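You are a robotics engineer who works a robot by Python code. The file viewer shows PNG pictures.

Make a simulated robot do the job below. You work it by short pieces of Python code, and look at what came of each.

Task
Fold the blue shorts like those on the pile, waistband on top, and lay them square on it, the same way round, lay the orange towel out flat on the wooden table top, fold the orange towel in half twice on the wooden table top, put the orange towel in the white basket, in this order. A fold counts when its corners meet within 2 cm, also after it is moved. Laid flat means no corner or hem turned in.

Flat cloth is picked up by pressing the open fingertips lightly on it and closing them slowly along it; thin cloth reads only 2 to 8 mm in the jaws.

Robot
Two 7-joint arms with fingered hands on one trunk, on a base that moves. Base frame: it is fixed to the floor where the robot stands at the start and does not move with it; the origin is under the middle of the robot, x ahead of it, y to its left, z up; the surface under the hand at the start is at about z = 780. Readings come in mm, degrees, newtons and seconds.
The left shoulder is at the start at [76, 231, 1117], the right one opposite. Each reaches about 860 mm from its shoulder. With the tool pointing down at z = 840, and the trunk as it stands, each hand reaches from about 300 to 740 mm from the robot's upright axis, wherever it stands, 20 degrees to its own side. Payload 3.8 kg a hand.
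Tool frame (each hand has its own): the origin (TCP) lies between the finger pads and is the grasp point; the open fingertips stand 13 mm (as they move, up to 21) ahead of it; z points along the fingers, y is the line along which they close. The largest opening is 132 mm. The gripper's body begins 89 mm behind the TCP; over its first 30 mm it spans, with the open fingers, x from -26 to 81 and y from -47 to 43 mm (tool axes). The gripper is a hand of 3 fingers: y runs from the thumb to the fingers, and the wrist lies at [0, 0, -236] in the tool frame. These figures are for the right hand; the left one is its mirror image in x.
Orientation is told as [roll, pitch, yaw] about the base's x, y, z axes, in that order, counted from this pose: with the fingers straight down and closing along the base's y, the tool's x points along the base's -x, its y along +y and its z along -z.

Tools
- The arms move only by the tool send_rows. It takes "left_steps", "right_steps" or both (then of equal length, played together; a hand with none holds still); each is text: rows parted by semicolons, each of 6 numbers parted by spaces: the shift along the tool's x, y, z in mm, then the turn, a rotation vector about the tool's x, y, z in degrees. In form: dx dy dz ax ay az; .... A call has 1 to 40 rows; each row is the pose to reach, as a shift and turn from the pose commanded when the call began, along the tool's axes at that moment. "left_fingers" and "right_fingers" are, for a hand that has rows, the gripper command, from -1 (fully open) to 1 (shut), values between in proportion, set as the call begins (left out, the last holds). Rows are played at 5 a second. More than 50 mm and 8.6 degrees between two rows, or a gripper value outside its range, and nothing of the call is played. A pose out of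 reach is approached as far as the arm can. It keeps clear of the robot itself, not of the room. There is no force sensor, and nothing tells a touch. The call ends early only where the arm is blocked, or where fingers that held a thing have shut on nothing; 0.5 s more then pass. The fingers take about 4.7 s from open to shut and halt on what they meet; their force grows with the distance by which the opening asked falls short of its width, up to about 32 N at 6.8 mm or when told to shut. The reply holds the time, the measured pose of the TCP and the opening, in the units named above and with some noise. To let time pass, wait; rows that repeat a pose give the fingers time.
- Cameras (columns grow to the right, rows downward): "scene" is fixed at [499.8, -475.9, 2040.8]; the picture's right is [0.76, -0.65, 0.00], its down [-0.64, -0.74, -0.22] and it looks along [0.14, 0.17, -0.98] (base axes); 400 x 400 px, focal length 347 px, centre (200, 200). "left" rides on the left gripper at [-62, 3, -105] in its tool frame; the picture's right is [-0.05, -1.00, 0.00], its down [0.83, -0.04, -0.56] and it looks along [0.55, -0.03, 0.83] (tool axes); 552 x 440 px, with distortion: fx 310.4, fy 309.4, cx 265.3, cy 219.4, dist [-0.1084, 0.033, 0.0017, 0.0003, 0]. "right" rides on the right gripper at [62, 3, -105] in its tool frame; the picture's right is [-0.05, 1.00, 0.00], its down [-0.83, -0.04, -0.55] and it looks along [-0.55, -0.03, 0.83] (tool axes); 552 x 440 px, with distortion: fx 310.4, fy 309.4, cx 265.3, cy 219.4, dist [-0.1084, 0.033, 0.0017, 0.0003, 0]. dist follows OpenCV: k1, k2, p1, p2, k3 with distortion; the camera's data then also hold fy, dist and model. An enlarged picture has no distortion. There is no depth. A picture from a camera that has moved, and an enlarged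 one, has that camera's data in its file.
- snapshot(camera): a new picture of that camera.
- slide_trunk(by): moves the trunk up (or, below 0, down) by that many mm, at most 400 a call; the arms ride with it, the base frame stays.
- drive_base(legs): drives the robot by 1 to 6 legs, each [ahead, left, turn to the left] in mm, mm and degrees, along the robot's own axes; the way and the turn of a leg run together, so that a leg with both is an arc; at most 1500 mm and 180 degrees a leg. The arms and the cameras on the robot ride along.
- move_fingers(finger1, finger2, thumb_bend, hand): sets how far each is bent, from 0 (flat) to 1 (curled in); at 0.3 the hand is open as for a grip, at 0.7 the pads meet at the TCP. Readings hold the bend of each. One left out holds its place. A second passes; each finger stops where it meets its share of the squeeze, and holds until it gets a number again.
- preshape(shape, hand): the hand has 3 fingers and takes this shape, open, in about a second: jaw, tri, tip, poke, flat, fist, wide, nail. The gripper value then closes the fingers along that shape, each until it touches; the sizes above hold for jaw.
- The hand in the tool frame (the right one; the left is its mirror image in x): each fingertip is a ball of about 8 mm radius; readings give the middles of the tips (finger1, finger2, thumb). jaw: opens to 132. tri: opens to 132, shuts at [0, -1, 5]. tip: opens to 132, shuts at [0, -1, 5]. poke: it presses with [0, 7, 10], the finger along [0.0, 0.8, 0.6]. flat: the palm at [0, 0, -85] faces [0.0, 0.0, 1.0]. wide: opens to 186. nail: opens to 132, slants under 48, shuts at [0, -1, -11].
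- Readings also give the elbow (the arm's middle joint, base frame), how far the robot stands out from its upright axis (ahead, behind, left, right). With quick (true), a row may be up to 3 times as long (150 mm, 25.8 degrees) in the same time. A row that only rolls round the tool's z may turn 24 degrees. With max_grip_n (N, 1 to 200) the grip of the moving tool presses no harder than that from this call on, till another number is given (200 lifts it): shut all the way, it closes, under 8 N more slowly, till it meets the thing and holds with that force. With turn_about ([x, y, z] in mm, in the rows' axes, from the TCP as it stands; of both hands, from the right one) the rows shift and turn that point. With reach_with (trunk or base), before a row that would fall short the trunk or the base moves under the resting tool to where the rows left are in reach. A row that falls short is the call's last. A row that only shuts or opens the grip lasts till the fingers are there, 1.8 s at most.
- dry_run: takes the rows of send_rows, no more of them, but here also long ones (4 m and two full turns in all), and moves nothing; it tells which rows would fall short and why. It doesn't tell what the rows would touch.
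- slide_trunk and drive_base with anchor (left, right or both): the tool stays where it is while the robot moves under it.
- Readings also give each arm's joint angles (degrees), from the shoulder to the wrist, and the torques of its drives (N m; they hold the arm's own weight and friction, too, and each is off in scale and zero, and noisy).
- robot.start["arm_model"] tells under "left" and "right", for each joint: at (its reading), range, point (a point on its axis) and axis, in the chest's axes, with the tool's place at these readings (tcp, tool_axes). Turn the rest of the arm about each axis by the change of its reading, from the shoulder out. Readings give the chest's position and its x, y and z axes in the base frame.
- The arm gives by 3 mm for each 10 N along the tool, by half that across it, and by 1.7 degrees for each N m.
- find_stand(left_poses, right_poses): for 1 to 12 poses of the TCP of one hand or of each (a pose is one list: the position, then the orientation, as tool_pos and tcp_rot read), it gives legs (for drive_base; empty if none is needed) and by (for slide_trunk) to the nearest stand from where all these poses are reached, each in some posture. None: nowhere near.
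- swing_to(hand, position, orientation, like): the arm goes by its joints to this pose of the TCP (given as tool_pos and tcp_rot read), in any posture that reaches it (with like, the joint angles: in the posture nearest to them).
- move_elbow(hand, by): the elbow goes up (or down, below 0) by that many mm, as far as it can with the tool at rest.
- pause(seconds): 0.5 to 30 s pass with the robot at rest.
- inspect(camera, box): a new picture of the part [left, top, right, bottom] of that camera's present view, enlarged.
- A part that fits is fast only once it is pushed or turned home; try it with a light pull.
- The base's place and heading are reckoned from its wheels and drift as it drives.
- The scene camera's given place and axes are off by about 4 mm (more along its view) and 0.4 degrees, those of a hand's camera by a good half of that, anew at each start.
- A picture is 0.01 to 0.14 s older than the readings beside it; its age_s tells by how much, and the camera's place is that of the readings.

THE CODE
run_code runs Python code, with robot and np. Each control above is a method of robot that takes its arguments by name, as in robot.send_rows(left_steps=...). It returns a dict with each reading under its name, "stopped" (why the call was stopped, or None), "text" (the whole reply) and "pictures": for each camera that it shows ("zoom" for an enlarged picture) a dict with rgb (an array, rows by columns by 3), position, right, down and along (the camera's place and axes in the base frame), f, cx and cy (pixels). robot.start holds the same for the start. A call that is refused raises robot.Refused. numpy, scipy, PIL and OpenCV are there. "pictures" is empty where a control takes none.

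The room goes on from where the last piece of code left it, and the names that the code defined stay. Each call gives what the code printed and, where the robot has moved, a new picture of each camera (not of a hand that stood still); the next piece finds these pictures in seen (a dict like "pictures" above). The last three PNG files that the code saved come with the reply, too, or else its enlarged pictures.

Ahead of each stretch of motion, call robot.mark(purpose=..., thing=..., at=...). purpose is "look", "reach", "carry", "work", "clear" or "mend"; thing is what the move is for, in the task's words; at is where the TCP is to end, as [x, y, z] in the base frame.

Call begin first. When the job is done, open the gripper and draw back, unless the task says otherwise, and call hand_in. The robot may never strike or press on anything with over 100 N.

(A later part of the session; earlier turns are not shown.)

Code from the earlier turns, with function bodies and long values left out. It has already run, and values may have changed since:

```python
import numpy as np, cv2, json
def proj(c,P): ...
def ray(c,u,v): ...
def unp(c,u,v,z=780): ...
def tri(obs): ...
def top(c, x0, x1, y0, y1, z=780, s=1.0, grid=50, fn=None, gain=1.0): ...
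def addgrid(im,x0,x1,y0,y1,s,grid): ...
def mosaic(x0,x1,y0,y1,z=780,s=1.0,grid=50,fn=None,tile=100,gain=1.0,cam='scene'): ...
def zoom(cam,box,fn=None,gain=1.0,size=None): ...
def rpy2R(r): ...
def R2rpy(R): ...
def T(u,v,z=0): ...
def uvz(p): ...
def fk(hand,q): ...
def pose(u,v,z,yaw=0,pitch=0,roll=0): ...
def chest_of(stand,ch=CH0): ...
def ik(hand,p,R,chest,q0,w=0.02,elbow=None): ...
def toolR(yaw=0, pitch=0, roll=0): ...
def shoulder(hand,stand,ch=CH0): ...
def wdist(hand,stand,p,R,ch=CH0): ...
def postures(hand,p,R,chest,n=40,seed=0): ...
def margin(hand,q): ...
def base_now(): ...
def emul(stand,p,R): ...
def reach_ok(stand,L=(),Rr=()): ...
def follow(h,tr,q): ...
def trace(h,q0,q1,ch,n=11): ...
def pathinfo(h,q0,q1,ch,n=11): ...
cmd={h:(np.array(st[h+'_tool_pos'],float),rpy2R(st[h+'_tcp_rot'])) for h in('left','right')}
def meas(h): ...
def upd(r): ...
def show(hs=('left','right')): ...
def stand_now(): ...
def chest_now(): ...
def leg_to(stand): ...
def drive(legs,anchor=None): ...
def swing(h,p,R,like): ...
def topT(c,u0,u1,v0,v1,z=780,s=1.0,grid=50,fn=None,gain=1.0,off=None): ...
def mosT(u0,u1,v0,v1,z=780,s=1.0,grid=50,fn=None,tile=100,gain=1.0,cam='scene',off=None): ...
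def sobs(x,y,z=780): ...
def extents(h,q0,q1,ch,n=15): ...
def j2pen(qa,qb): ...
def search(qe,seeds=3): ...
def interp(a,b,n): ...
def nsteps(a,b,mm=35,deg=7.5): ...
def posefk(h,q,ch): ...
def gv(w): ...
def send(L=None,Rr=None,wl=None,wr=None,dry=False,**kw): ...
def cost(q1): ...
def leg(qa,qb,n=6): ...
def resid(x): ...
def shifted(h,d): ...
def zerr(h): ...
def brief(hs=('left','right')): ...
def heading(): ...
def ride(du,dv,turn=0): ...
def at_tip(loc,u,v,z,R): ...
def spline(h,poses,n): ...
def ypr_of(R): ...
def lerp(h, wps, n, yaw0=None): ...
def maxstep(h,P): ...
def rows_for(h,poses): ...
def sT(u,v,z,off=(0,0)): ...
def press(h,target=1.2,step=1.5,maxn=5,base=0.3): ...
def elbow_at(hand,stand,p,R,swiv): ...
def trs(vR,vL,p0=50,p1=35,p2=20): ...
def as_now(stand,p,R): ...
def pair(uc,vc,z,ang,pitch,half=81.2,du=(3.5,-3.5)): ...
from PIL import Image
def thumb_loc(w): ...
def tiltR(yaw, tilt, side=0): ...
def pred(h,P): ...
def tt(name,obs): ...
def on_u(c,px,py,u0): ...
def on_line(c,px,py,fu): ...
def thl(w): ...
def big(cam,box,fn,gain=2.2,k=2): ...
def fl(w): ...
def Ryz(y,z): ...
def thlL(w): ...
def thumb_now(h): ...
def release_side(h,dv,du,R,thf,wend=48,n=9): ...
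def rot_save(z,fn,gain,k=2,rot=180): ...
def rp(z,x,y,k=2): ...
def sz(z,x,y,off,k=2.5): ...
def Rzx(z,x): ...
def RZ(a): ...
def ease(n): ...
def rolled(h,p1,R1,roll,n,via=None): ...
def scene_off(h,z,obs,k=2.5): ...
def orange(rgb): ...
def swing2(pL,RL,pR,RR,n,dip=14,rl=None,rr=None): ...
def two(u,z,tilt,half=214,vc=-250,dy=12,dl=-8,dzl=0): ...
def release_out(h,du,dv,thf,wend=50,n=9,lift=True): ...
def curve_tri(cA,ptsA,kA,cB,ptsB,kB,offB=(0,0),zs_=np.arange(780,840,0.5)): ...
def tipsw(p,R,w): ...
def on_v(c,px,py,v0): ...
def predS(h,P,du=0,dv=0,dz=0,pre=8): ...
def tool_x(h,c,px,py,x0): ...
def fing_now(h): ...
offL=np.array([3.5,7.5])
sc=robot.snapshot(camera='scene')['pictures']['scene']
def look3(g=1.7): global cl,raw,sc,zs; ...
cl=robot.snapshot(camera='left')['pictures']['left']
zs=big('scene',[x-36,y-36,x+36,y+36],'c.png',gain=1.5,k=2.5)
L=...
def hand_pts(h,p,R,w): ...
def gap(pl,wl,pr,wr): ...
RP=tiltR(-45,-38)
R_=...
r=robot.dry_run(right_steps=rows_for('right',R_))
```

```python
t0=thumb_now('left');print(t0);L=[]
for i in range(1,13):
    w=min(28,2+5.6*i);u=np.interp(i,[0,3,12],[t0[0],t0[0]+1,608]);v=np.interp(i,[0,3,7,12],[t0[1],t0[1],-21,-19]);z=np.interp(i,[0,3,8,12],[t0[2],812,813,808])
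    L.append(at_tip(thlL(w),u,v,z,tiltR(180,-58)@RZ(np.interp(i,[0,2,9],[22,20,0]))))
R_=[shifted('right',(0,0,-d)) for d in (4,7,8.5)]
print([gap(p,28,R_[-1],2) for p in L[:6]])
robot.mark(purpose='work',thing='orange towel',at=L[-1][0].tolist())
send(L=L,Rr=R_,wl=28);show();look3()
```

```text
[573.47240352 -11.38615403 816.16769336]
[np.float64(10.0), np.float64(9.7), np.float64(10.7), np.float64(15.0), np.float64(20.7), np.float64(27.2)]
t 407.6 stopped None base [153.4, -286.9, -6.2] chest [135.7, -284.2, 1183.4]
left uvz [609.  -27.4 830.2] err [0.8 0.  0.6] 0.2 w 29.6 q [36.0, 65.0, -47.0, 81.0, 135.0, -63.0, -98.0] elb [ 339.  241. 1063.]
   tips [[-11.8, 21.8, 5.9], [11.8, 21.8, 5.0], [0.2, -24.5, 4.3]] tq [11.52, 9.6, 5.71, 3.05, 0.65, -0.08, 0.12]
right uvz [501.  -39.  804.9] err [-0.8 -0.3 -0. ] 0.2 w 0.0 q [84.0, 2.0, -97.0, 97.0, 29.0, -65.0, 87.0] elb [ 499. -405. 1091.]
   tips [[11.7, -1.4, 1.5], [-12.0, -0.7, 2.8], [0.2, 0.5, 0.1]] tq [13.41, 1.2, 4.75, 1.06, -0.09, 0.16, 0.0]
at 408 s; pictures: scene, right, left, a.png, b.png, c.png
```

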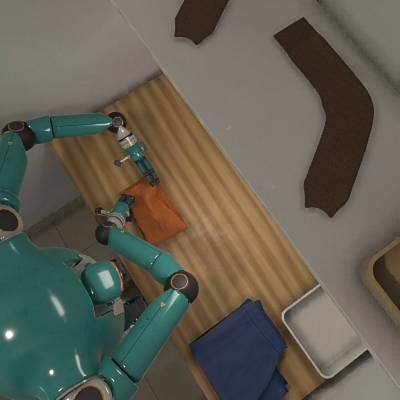

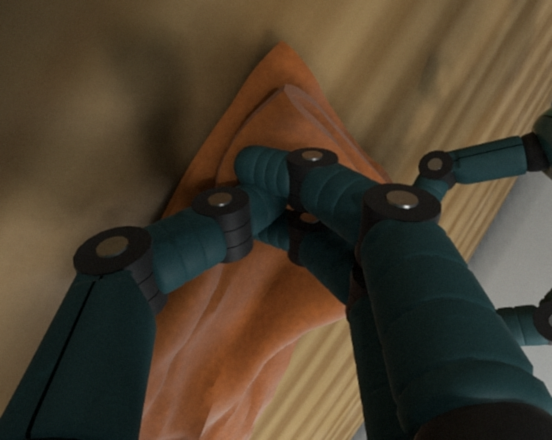

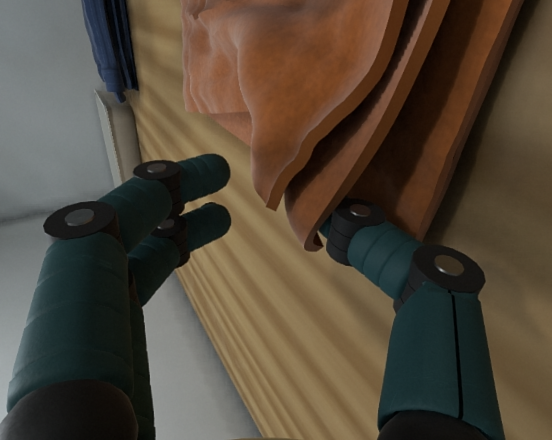

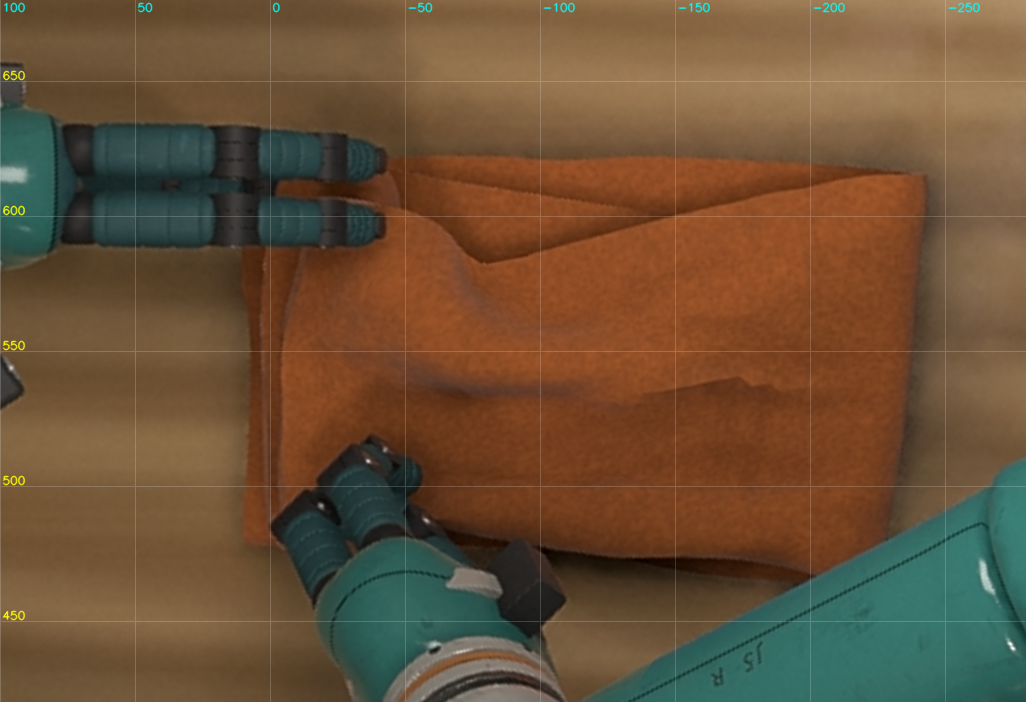

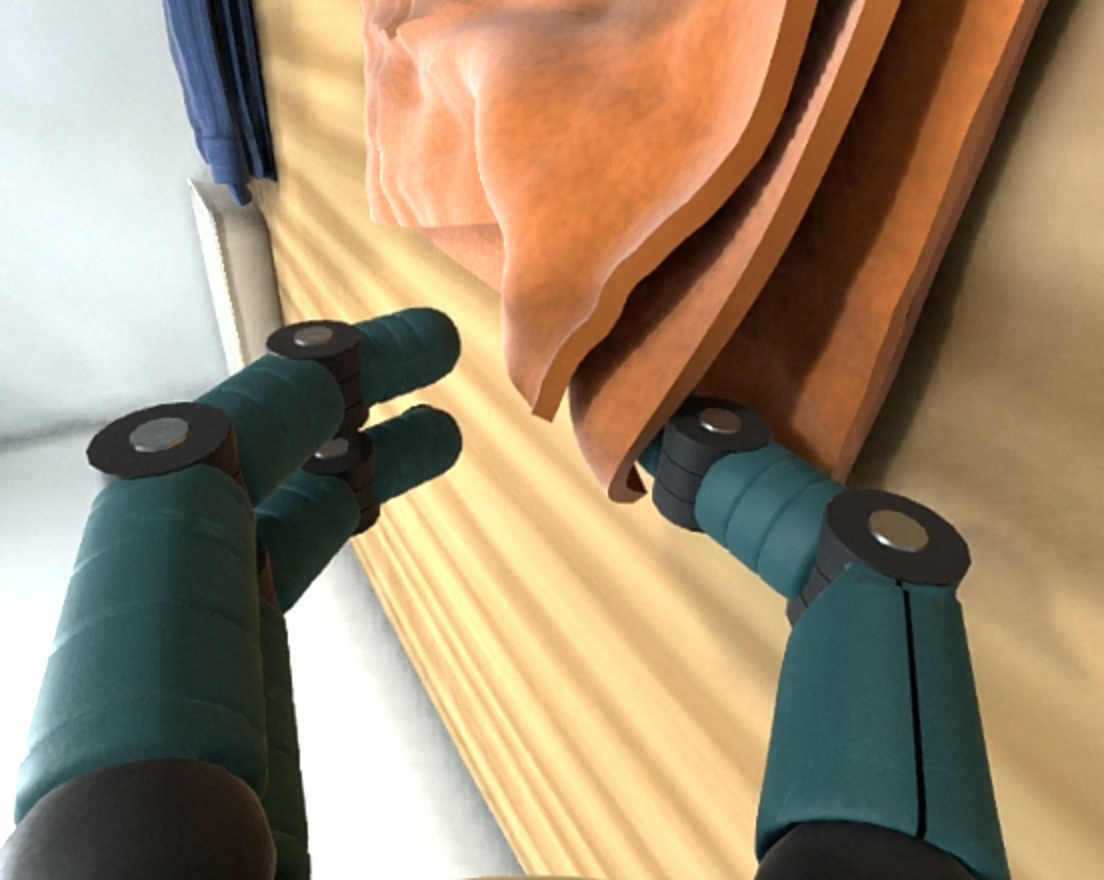

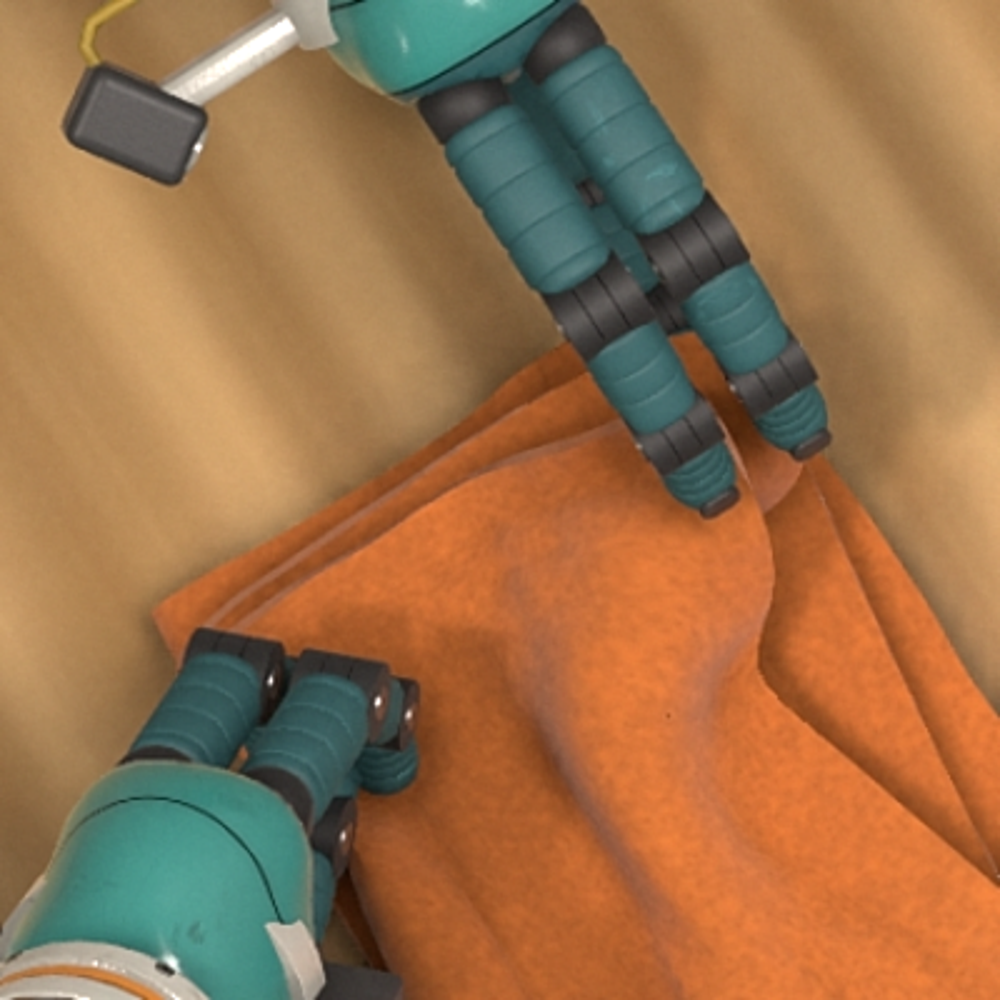

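```python
zl=big('left',[230,130,390,290],'d.png',gain=1.8,k=2)
tt('layer4',[(cl,543/2,420/2),sz(zs,716,412,offL)])
L=spline('left',[at_tip(thlL(28),604,-22,803,tiltR(180,-56)),at_tip(thlL(28),593,-32,803,tiltR(180,-56))],[2,3])
R_=[shifted('right',(0,0,-1.5))]
send(L=L,Rr=R_);show();look3()
```

```text
layer4 [609.7 -25.2 828.6] [0.8 0.8]
t 409.0 stopped None base [153.4, -286.9, -6.2] chest [135.6, -284.2, 1183.4]
left uvz [594.1 -41.1 824.7] err [0.9 0.1 0.4] 0.2 w 29.6 q [35.0, 66.0, -48.0, 87.0, 132.0, -59.0, -94.0] elb [ 331.  246. 1066.]
   tips [[-11.8, 21.8, 5.9], [11.8, 21.8, 5.0], [0.2, -24.5, 4.3]] tq [10.53, 9.5, 6.17, 2.42, 0.74, -0.22, 0.04]
right uvz [501.1 -39.1 803.9] err [-0.8 -0.4  0.5] 0.2 w 0.0 q [84.0, 2.0, -98.0, 97.0, 29.0, -65.0, 87.0] elb [ 499. -405. 1090.]
   tips [[11.7, -1.4, 1.5], [-12.0, -0.7, 2.8], [0.0, 2.8, 0.0]] tq [12.98, 1.03, 4.32, 1.23, -0.01, 0.12, 0.03]
at 409 s; pictures: scene, left, a.png, b.png, c.png
```

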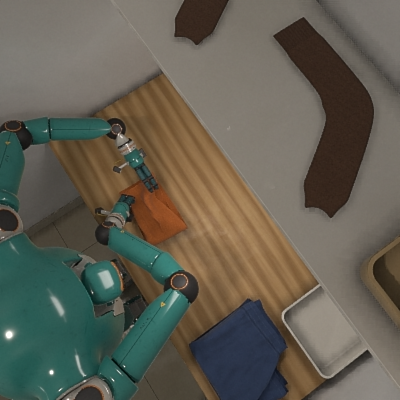

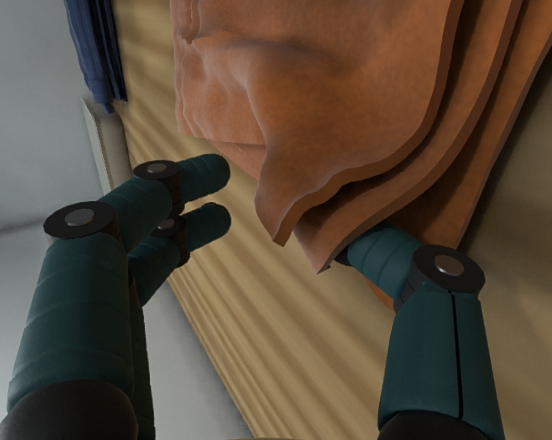

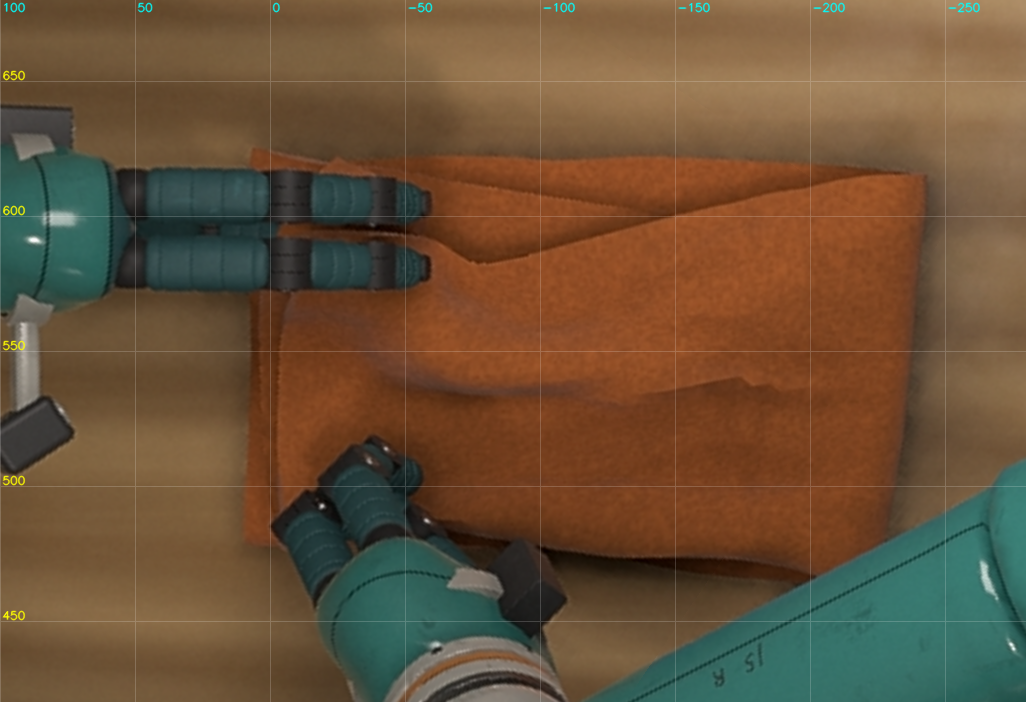

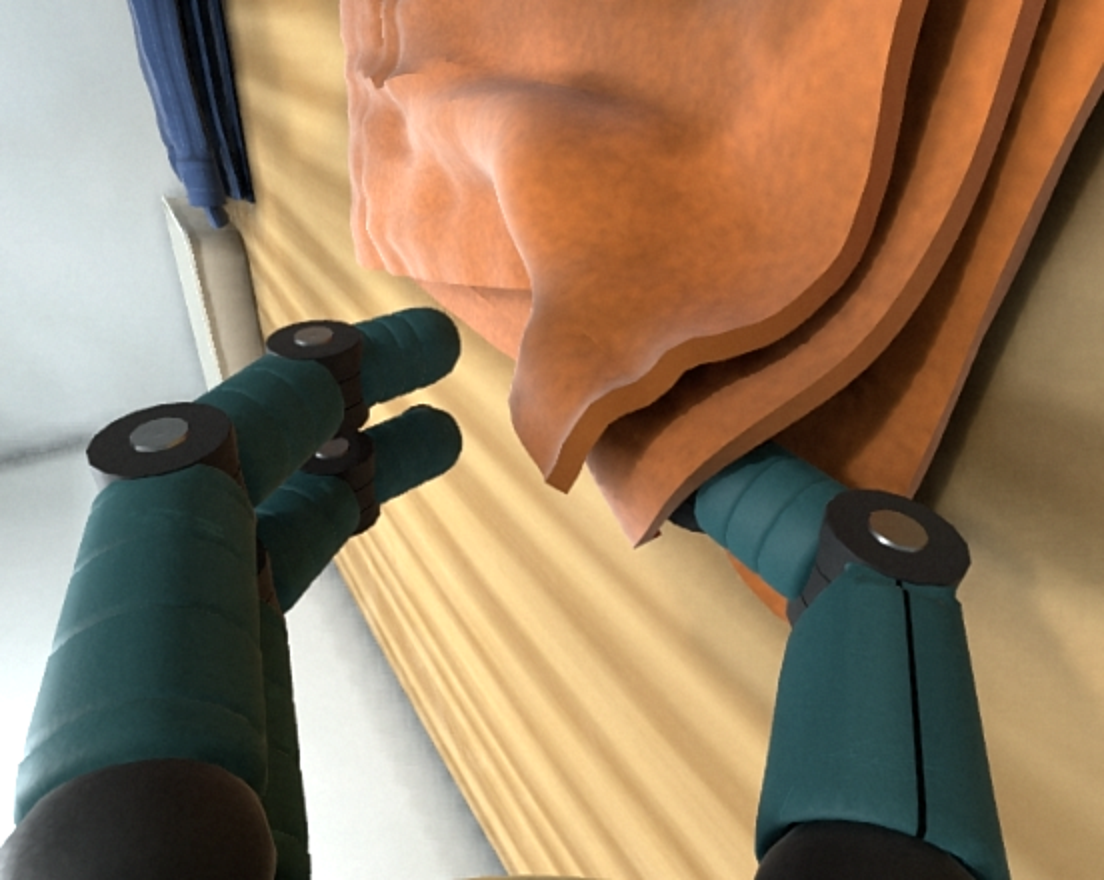

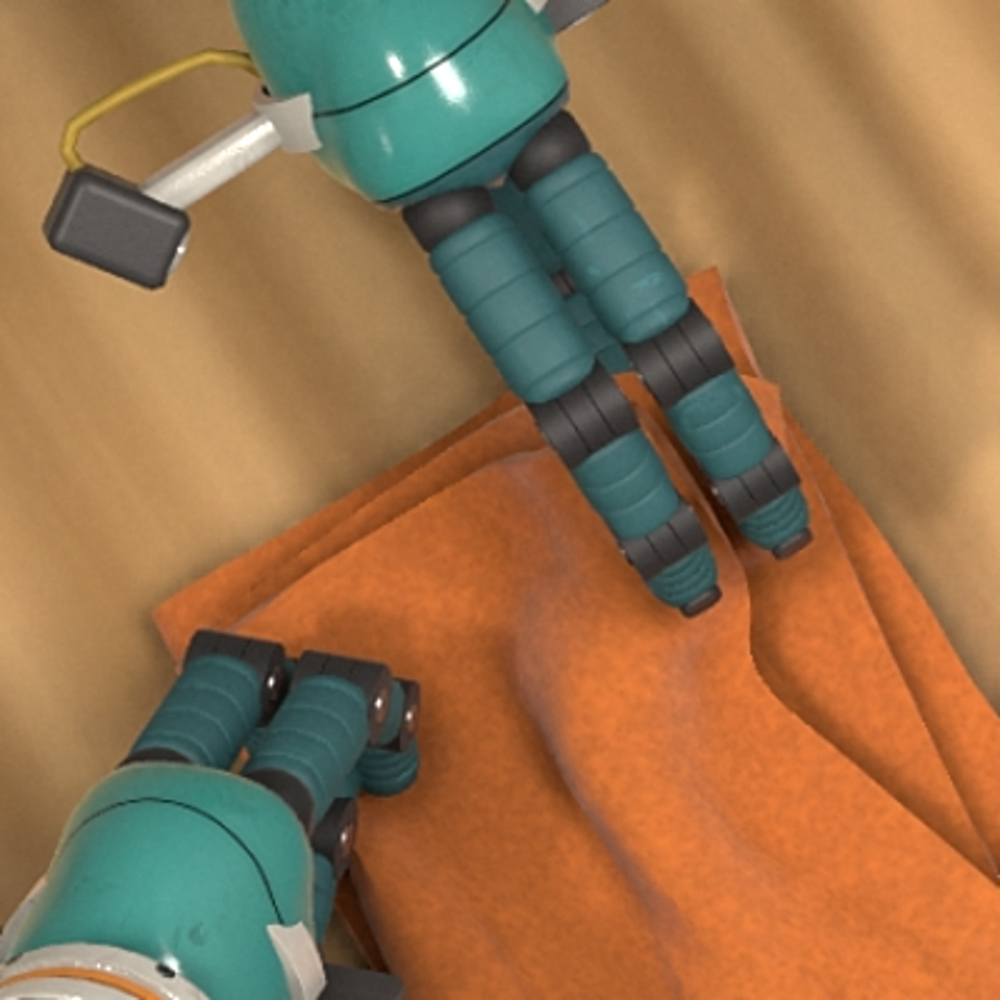

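```python
R0_=tiltR(180,-56)
L=spline('left',[at_tip(thlL(28),610,-17,803,R0_),at_tip(thlL(28),626,6,803,R0_),at_tip(thlL(28),630,36,804,tiltR(180,-52))],[4,4,3])
robot.mark(purpose='work',thing='orange towel',at=L[-1][0].tolist())
send(L=L);show(['left']);look3()
```

```text
t 411.6 stopped None base [153.4, -286.9, -6.2] chest [136.0, -284.3, 1183.1]
left uvz [630.5  25.7 824.7] err [0.3 0.4 0.1] 0.3 w 29.6 q [40.0, 65.0, -48.0, 72.0, 132.0, -70.0, -99.0] elb [ 353.  238. 1075.]
   tips [[-11.8, 21.8, 5.9], [11.8, 21.8, 5.0], [0.2, -24.5, 4.3]] tq [11.28, 10.65, 5.78, 2.74, 0.75, -0.07, 0.06]
at 412 s; pictures: scene, left, a.png, b.png, c.png
```

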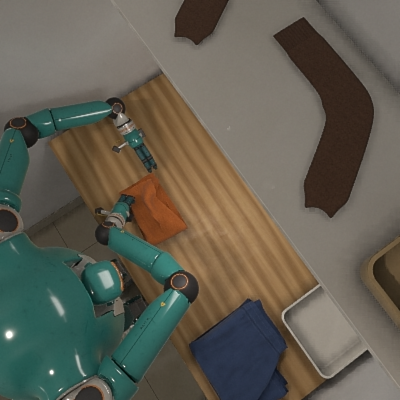

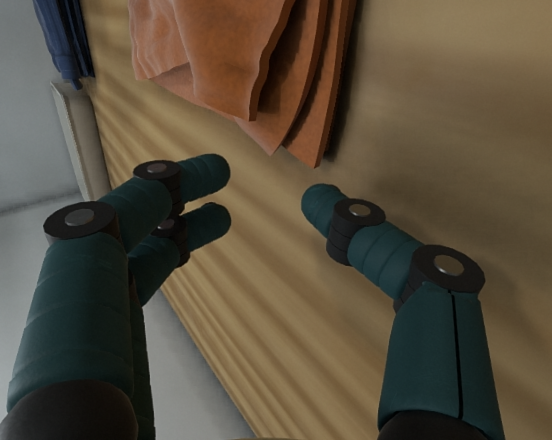

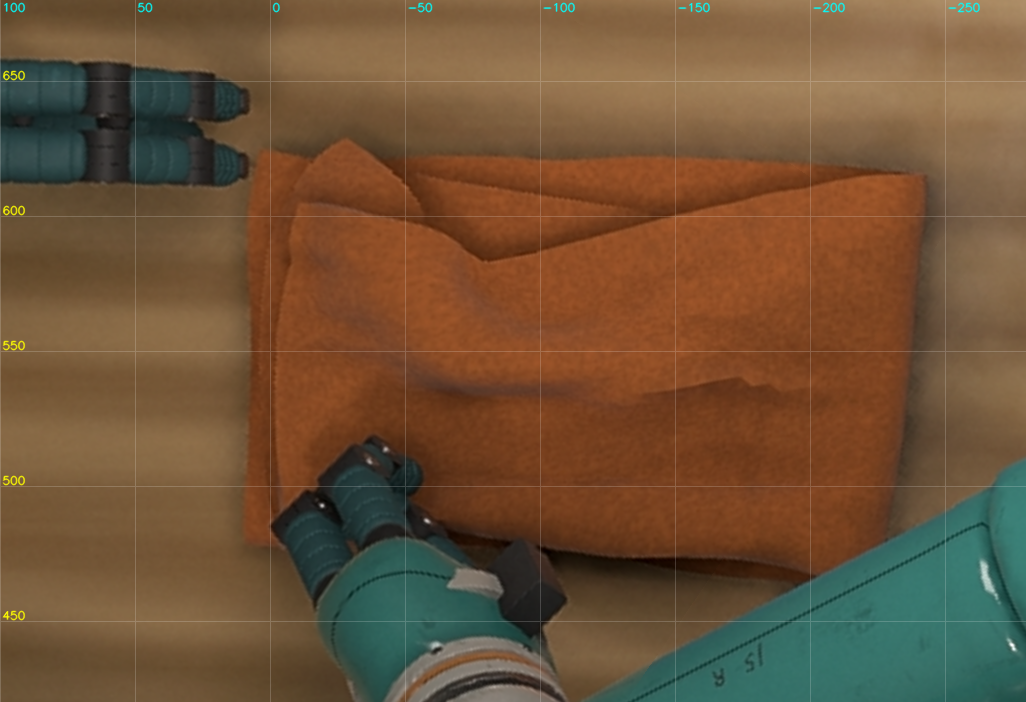

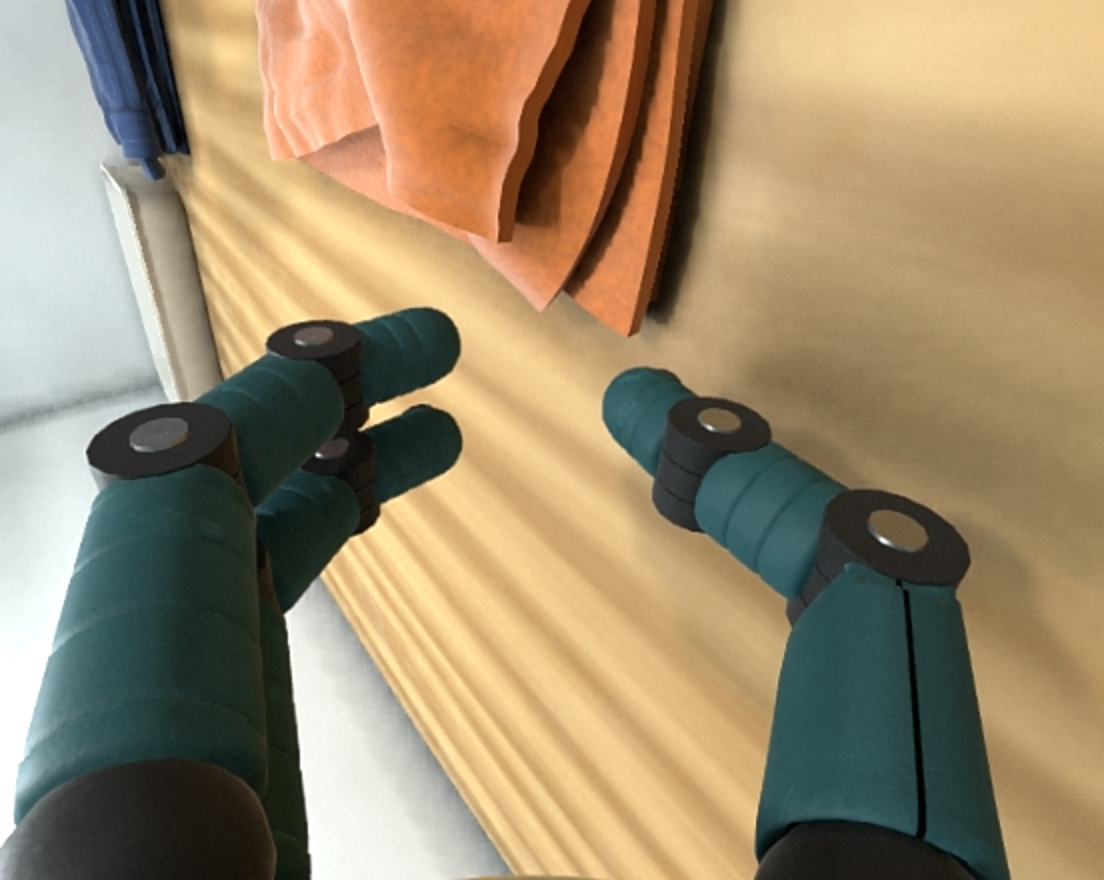

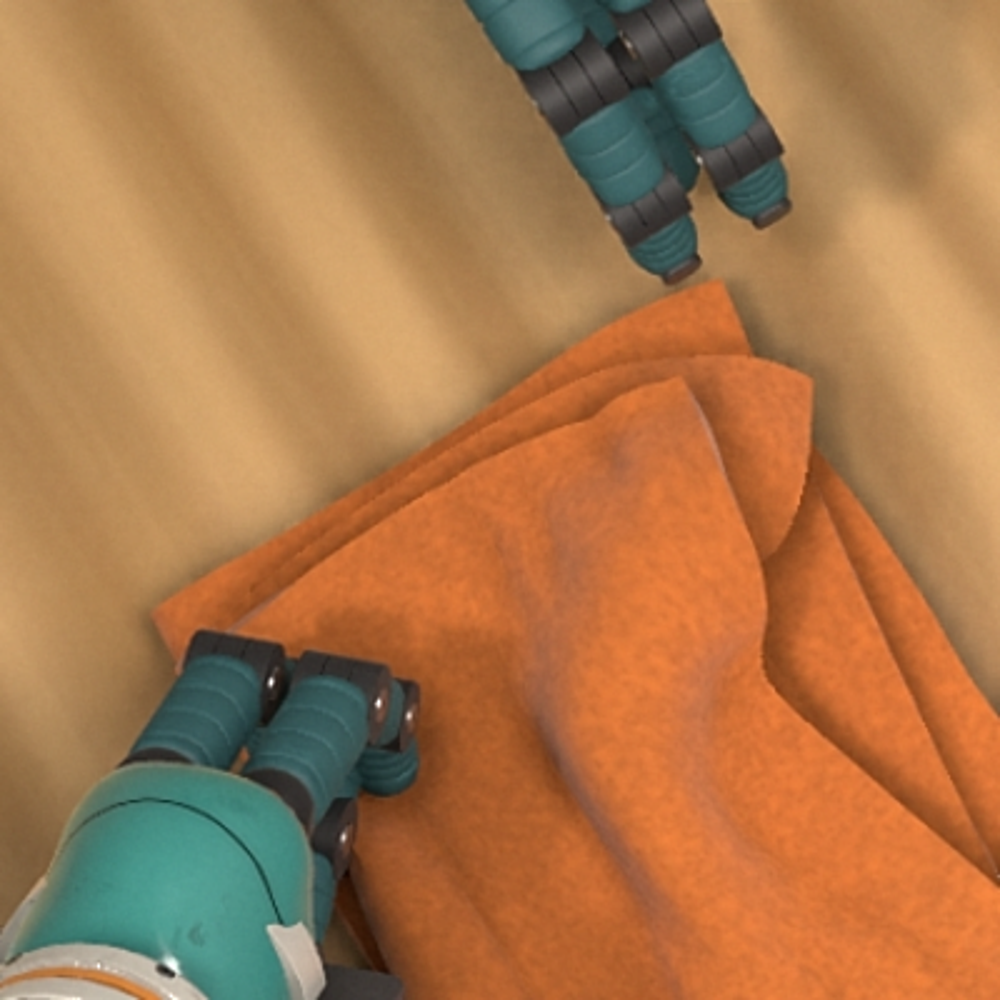

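```python
look3()
show() if callable(show) else None
```

```text
t 411.6 stopped None base [153.4, -286.9, -6.2] chest [136.0, -284.3, 1183.1]
left uvz [630.5  25.7 824.7] err [0.3 0.4 0.1] 0.3 w 29.6 q [40.0, 65.0, -48.0, 72.0, 132.0, -70.0, -99.0] elb [ 353.  238. 1075.]
   tips [[-11.8, 21.8, 5.9], [11.8, 21.8, 5.0], [0.2, -24.5, 4.3]] tq [11.28, 10.65, 5.78, 2.74, 0.75, -0.07, 0.06]
right uvz [501.1 -39.1 803.9] err [-0.8 -0.4  0.5] 0.2 w 0.0 q [84.0, 2.0, -98.0, 97.0, 29.0, -65.0, 87.0] elb [ 499. -405. 1090.]
   tips [[11.7, -1.4, 1.5], [-12.0, -0.7, 2.8], [0.0, 2.8, 0.0]] tq [12.7, 0.98, 4.38, 1.15, 0.04, 0.11, 0.01]
at 412 s; pictures: a.png, b.png, c.png
```

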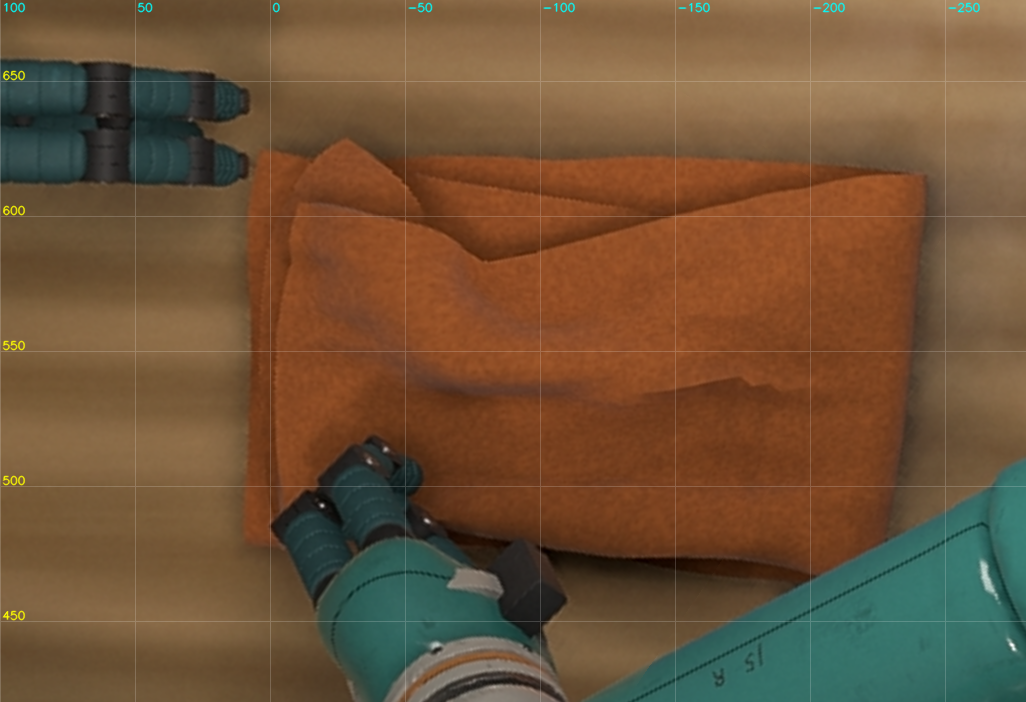

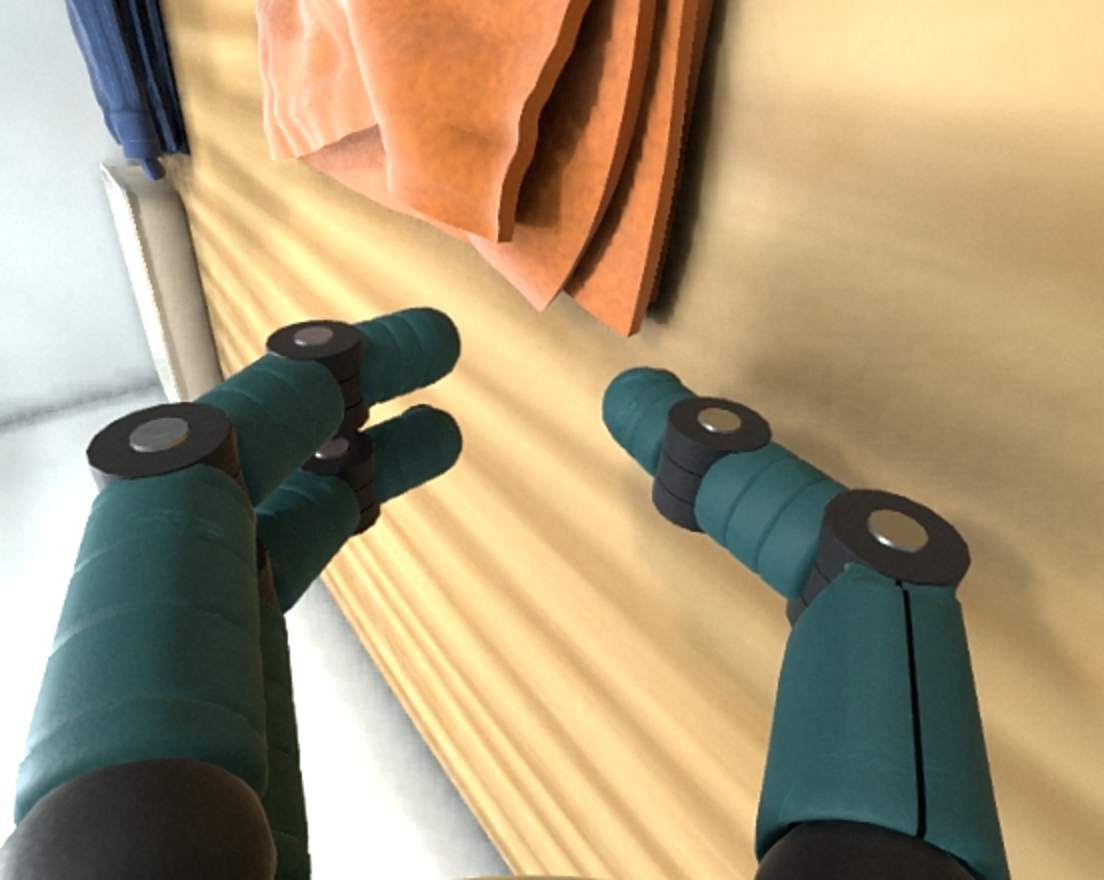

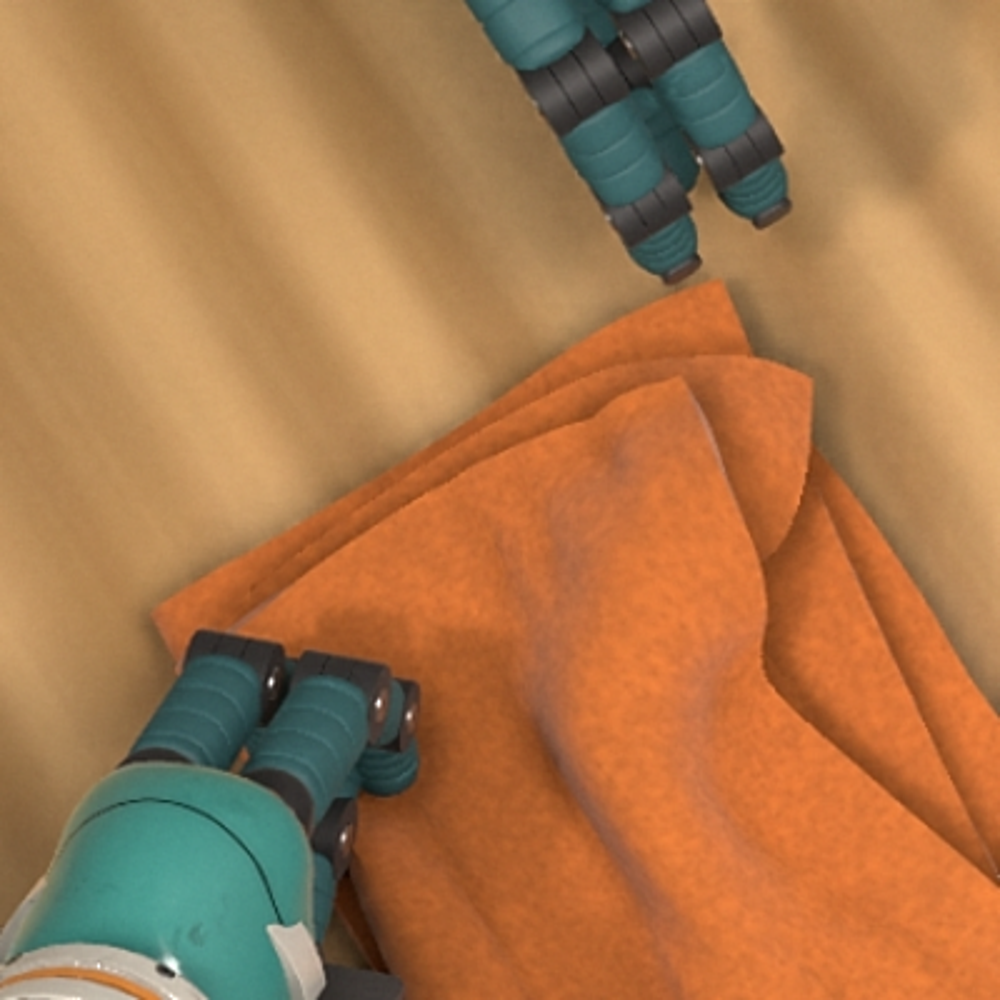

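```python
tt('L4',[(cl,503/2,242/2),sz(zs,682,377,offL)])
tt('L3',[(cl,543/2,310/2),sz(zs,812,378,offL)])
tt('L2',[(cl,630/2,335/2),sz(zs,722,281,offL)])
z=big('left',[200,40,380,200],'d.png',gain=1.5,k=2)
```

```text
L4 [608.   -8.1 808. ] [0. 0.]
L3 [632.7 -17.9 786.5] [0.3 0.3]
L2 [628.5  13.3 784.8] [0.2 0.2]
at 412 s; pictures: d.png
```

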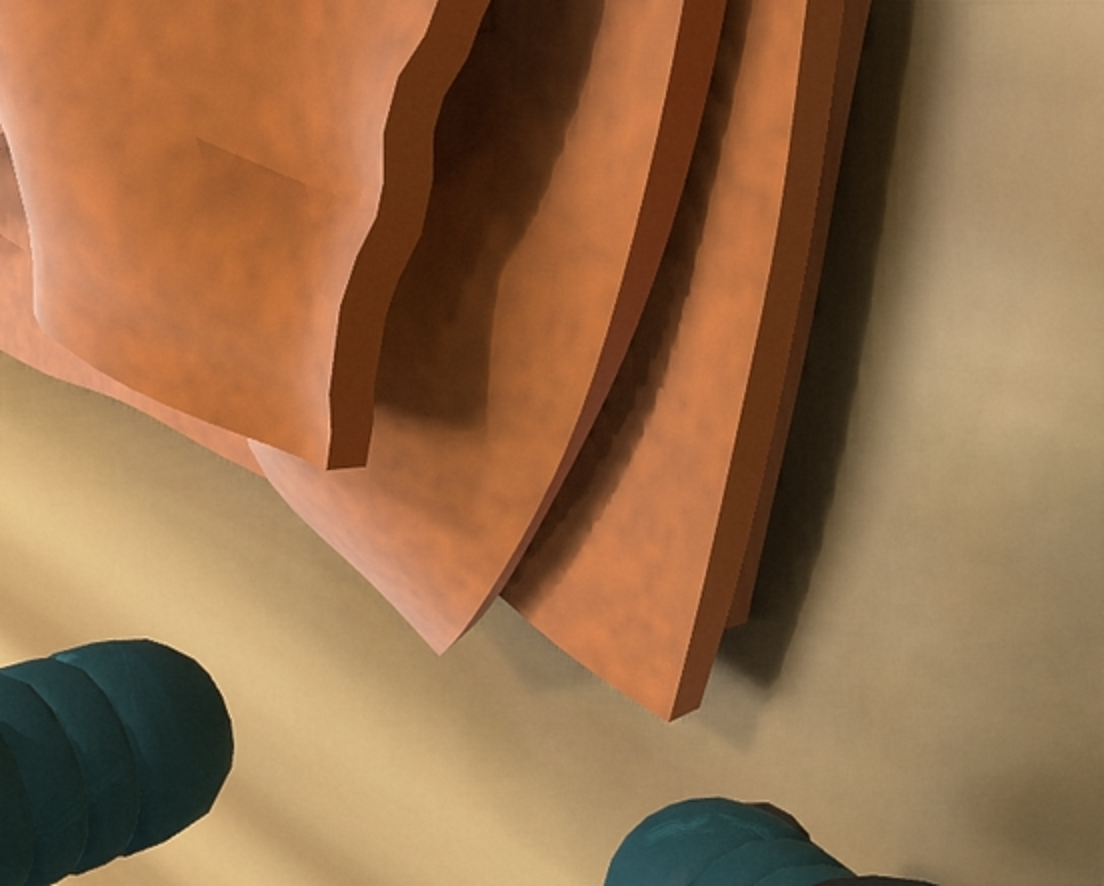

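```python
zl=z
print('L3 top edge')
curve_tri(zl,[(441,654),(500,583),(560,470),(605,360),(640,200),(680,10)],2,zs,[(812,378),(780,364),(740,356),(700,355),(650,362),(600,376),(550,397),(500,424),(440,462),(380,502),(300,558),(250,592)],2.5,offL)
print('L4 top edge')
curve_tri(zl,[(327,469),(330,400),(340,305),(378,215),(384,130),(400,75),(430,5)],2,zs,[(682,377),(650,385),(618,398),(595,417),(550,430),(500,452),(440,485),(380,526),(300,585),(240,625)],2.5,offL)
print('L2 top edge')
curve_tri(zl,[(670,721),(720,500),(770,250),(805,10)],2,zs,[(722,281),(670,292),(620,317),(560,358),(500,400),(440,440),(380,477),(300,522),(200,580),(155,610)],2.5,offL)
print('L4 far edge')
curve_tri(zl,[(327,469),(250,437),(150,395),(60,345),(35,315),(28,220),(5,140)],2,zs,[(682,377),(700,410),(720,460),(740,510),(760,560),(768,610),(762,650),(768,680),(850,760),(995,880)],2.5,offL)
```

```text
L3 top edge
(441, 654) [632.7 -17.8 787.5] 0.08
(500, 583) [620.   -4.4 792. ] 0.21
(560, 470) [607.6   2.7 792.5] 0.22
(605, 360) [597.7   6.2 792. ] 0.37
(640, 200) [585.3   9.1 793. ] 0.29
(680, 10) [572.7  10.4 792.5] 0.21
L4 top edge
(327, 469) [608.1  -8.4 809.5] 0.37
(330, 400) [601.9  -6.8 810.5] 0.11
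(340, 305) [594.1  -5.  811. ] 0.36
(378, 215) [587.7  -5.1 807.5] 0.59
(384, 130) [581.6  -3.4 808.5] 0.1
(400, 75) [577.9  -2.3 808. ] 0.48
(430, 5) [573.3  -1.1 806.5] 0.64
L2 top edge
(670, 721) [628.8  13.4 785.5] 0.37
(720, 500) [606.7  17.8 788.5] 0.09
(770, 250) [587.7  18.  787.5] 0.4
(805, 10) [572.1  17.3 787. ] 0.16
L4 far edge
(327, 469) [608.1  -8.4 809.5] 0.37
(250, 437) [607.1 -16.7 812. ] 0.16
(150, 395) [605.4 -27.  816. ] 0.3
(60, 345) [603.  -38.2 819. ] 0.24
(35, 315) [601.7 -45.1 818. ] 0.43
(28, 220) [596.2 -61.6 810. ] 0.3
(5, 140) [ 594.1 -104.7  791.5] 0.36
at 412 s; pictures: none, as the robot has not moved
```

```python
print('L3 far edge')
curve_tri(zl,[(441,654),(400,610),(350,560),(300,515),(270,478),(248,440)],2,zs,[(812,378),(813,410),(812,450),(808,490),(797,522),(783,545),(765,558)],2.5,offL)
zr=robot.snapshot(camera='right')['pictures']['right']
Image.fromarray(np.clip(zr['rgb']*1.3,0,255).astype(np.uint8)).resize((1104,880),Image.BICUBIC).save('d.png')
x,y=proj(sc,T(605,-35,800));z6=big('scene',[x-14,y-14,x+14,y+14],'e.png',gain=1.6,k=2.5)
for h in ['left','right']:
    print([ (j['range']) for j in robot.start['arm_model'][h]['joints']] if 'joints' in robot.start['arm_model'][h] else robot.start['arm_model'][h].keys())
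```

```text
L3 far edge
(441, 654) [633.1 -18.4 787. ] 0.53
(400, 610) [629.7 -23.9 788.5] 0.2
(350, 560) [625.9 -30.4 790.5] 0.56
(300, 515) [622.  -35.6 793.5] 0.37
(270, 478) [619.1 -39.9 794.5] 0.14
(248, 440) [615.9 -43.4 795. ] 0.33
dict_keys(['at', 'range', 'point', 'axis', 'slides', 'tcp', 'tool_axes'])
dict_keys(['at', 'range', 'point', 'axis', 'slides', 'tcp', 'tool_axes'])
at 412 s; pictures: d.png, e.png
```

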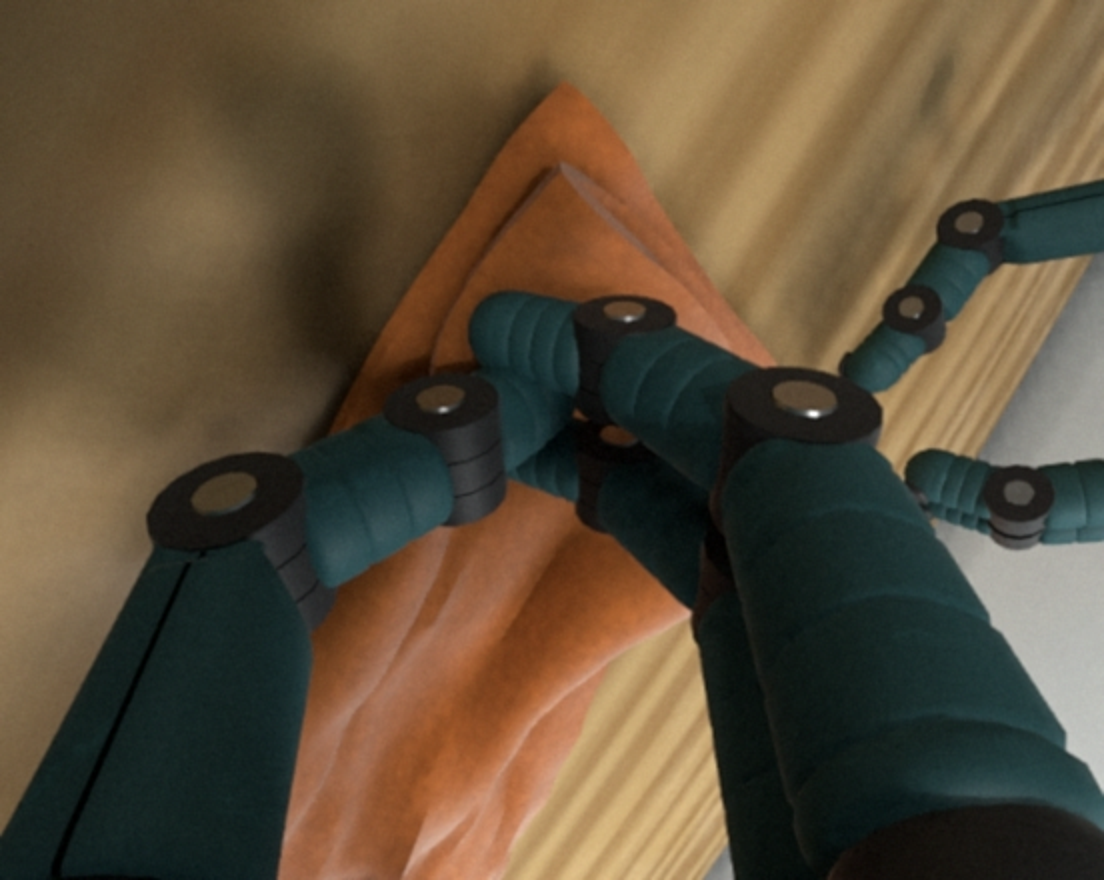

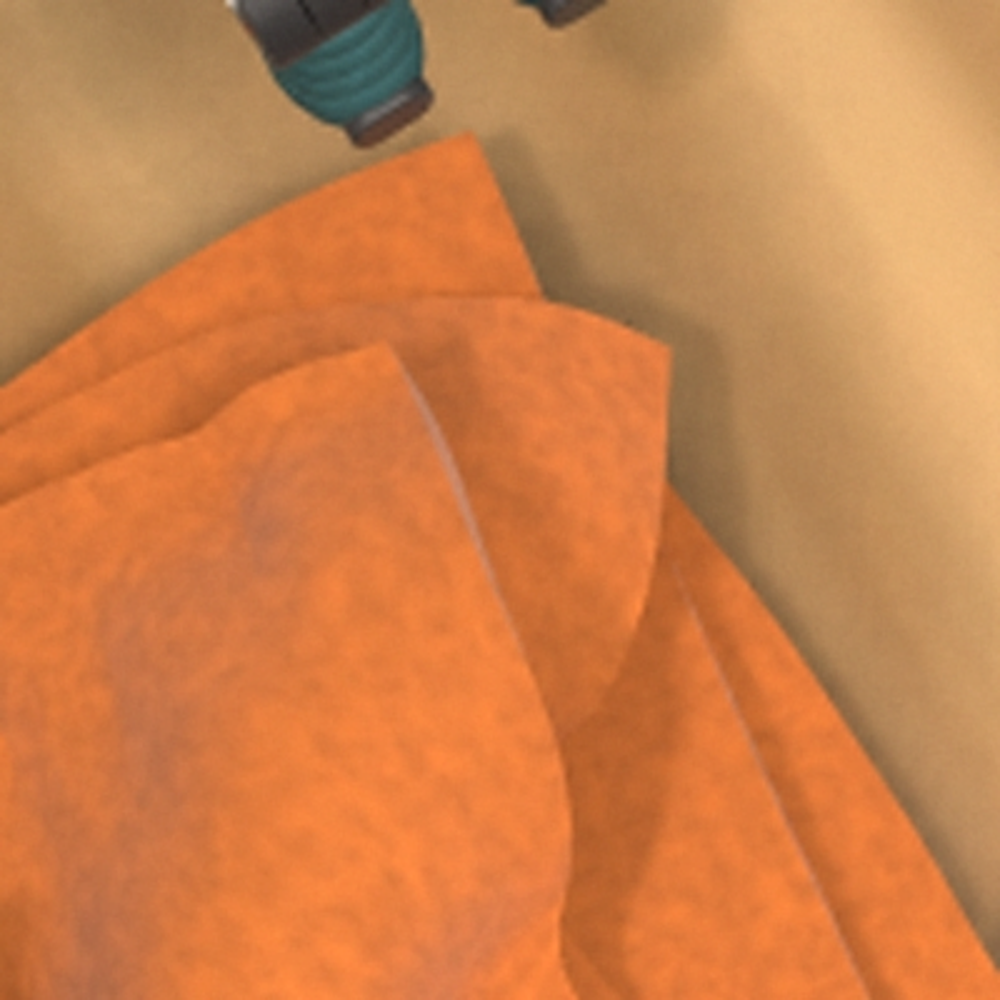

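```python
for s in (35,-35):
    R=tiltR(-90,0,s);print(s,'z',uvz(R[:,2]).round(2),'x',uvz(R[:,0]).round(2),'y',uvz(R[:,1]).round(2))
print(robot.start['arm_model']['left']['range'],robot.start['arm_model']['right']['range'])
for z in (795,800,805,810): print(z,uvz(unp(zs,765/2.5,558/2.5,z)).round(1)+[3.5,7.5,0])
for p in [(830,505),(850,545),(880,620),(920,715),(960,810),(995,875)]: print('L2 edge',uvz(unp(zs,p[0]/2.5,p[1]/2.5,787)).round(1)+[3.5,7.5,0])
for p in [(768,610),(762,650),(768,680),(810,725),(850,760),(920,820)]: print('L4 edge',uvz(unp(zs,p[0]/2.5,p[1]/2.5,798)).round(1)+[3.5,7.5,0])
# right hand offset vs scene
P,R=meas('right');print([uvz(P+R@np.array(t)).round(1) for t in [[11.7,-1.4,1.5],[-12,-.7,2.8],[0,2.8,0]]])
```

```text
35 z [ 0.   -0.57 -0.82] x [ 0.    0.82 -0.57] y [ 1. -0.  0.]
-35 z [-0.    0.57 -0.82] x [0.   0.82 0.57] y [ 1. -0. -0.]
[[-66.0, 170.0], [-23.0, 147.0], [-147.0, 147.0], [2.0, 144.0], [-164.0, 164.0], [-115.0, 115.0], [-172.0, 172.0]] [[-66.0, 170.0], [-23.0, 147.0], [-147.0, 147.0], [2.0, 144.0], [-164.0, 164.0], [-115.0, 115.0], [-172.0, 172.0]]
795 [601.3 -49.6 795. ]
800 [601.1 -51.  800. ]
805 [600.9 -52.5 805. ]
810 [600.7 -53.9 810. ]
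L2 edge [620.3 -45.2 787. ]
L2 edge [619.  -55.5 787. ]
L2 edge [615.1 -73.8 787. ]
L2 edge [610.6 -97.  787. ]
L2 edge [ 606.1 -120.1  787. ]
L2 edge [ 604.5 -136.8  787. ]
L4 edge [595.3 -60.8 798. ]
L4 edge [589.3 -67.7 798. ]
L4 edge [586.7 -74.2 798. ]
L4 edge [588.9 -88.  798. ]
L4 edge [591.8 -99.6 798. ]
L4 edge [ 597.2 -119.6  798. ]
[array([492.6, -31. , 801.9]), array([510.4, -46.8, 801.3]), array([502.6, -37.6, 805.6])]
at 412 s; pictures: none, as the robot has not moved
```

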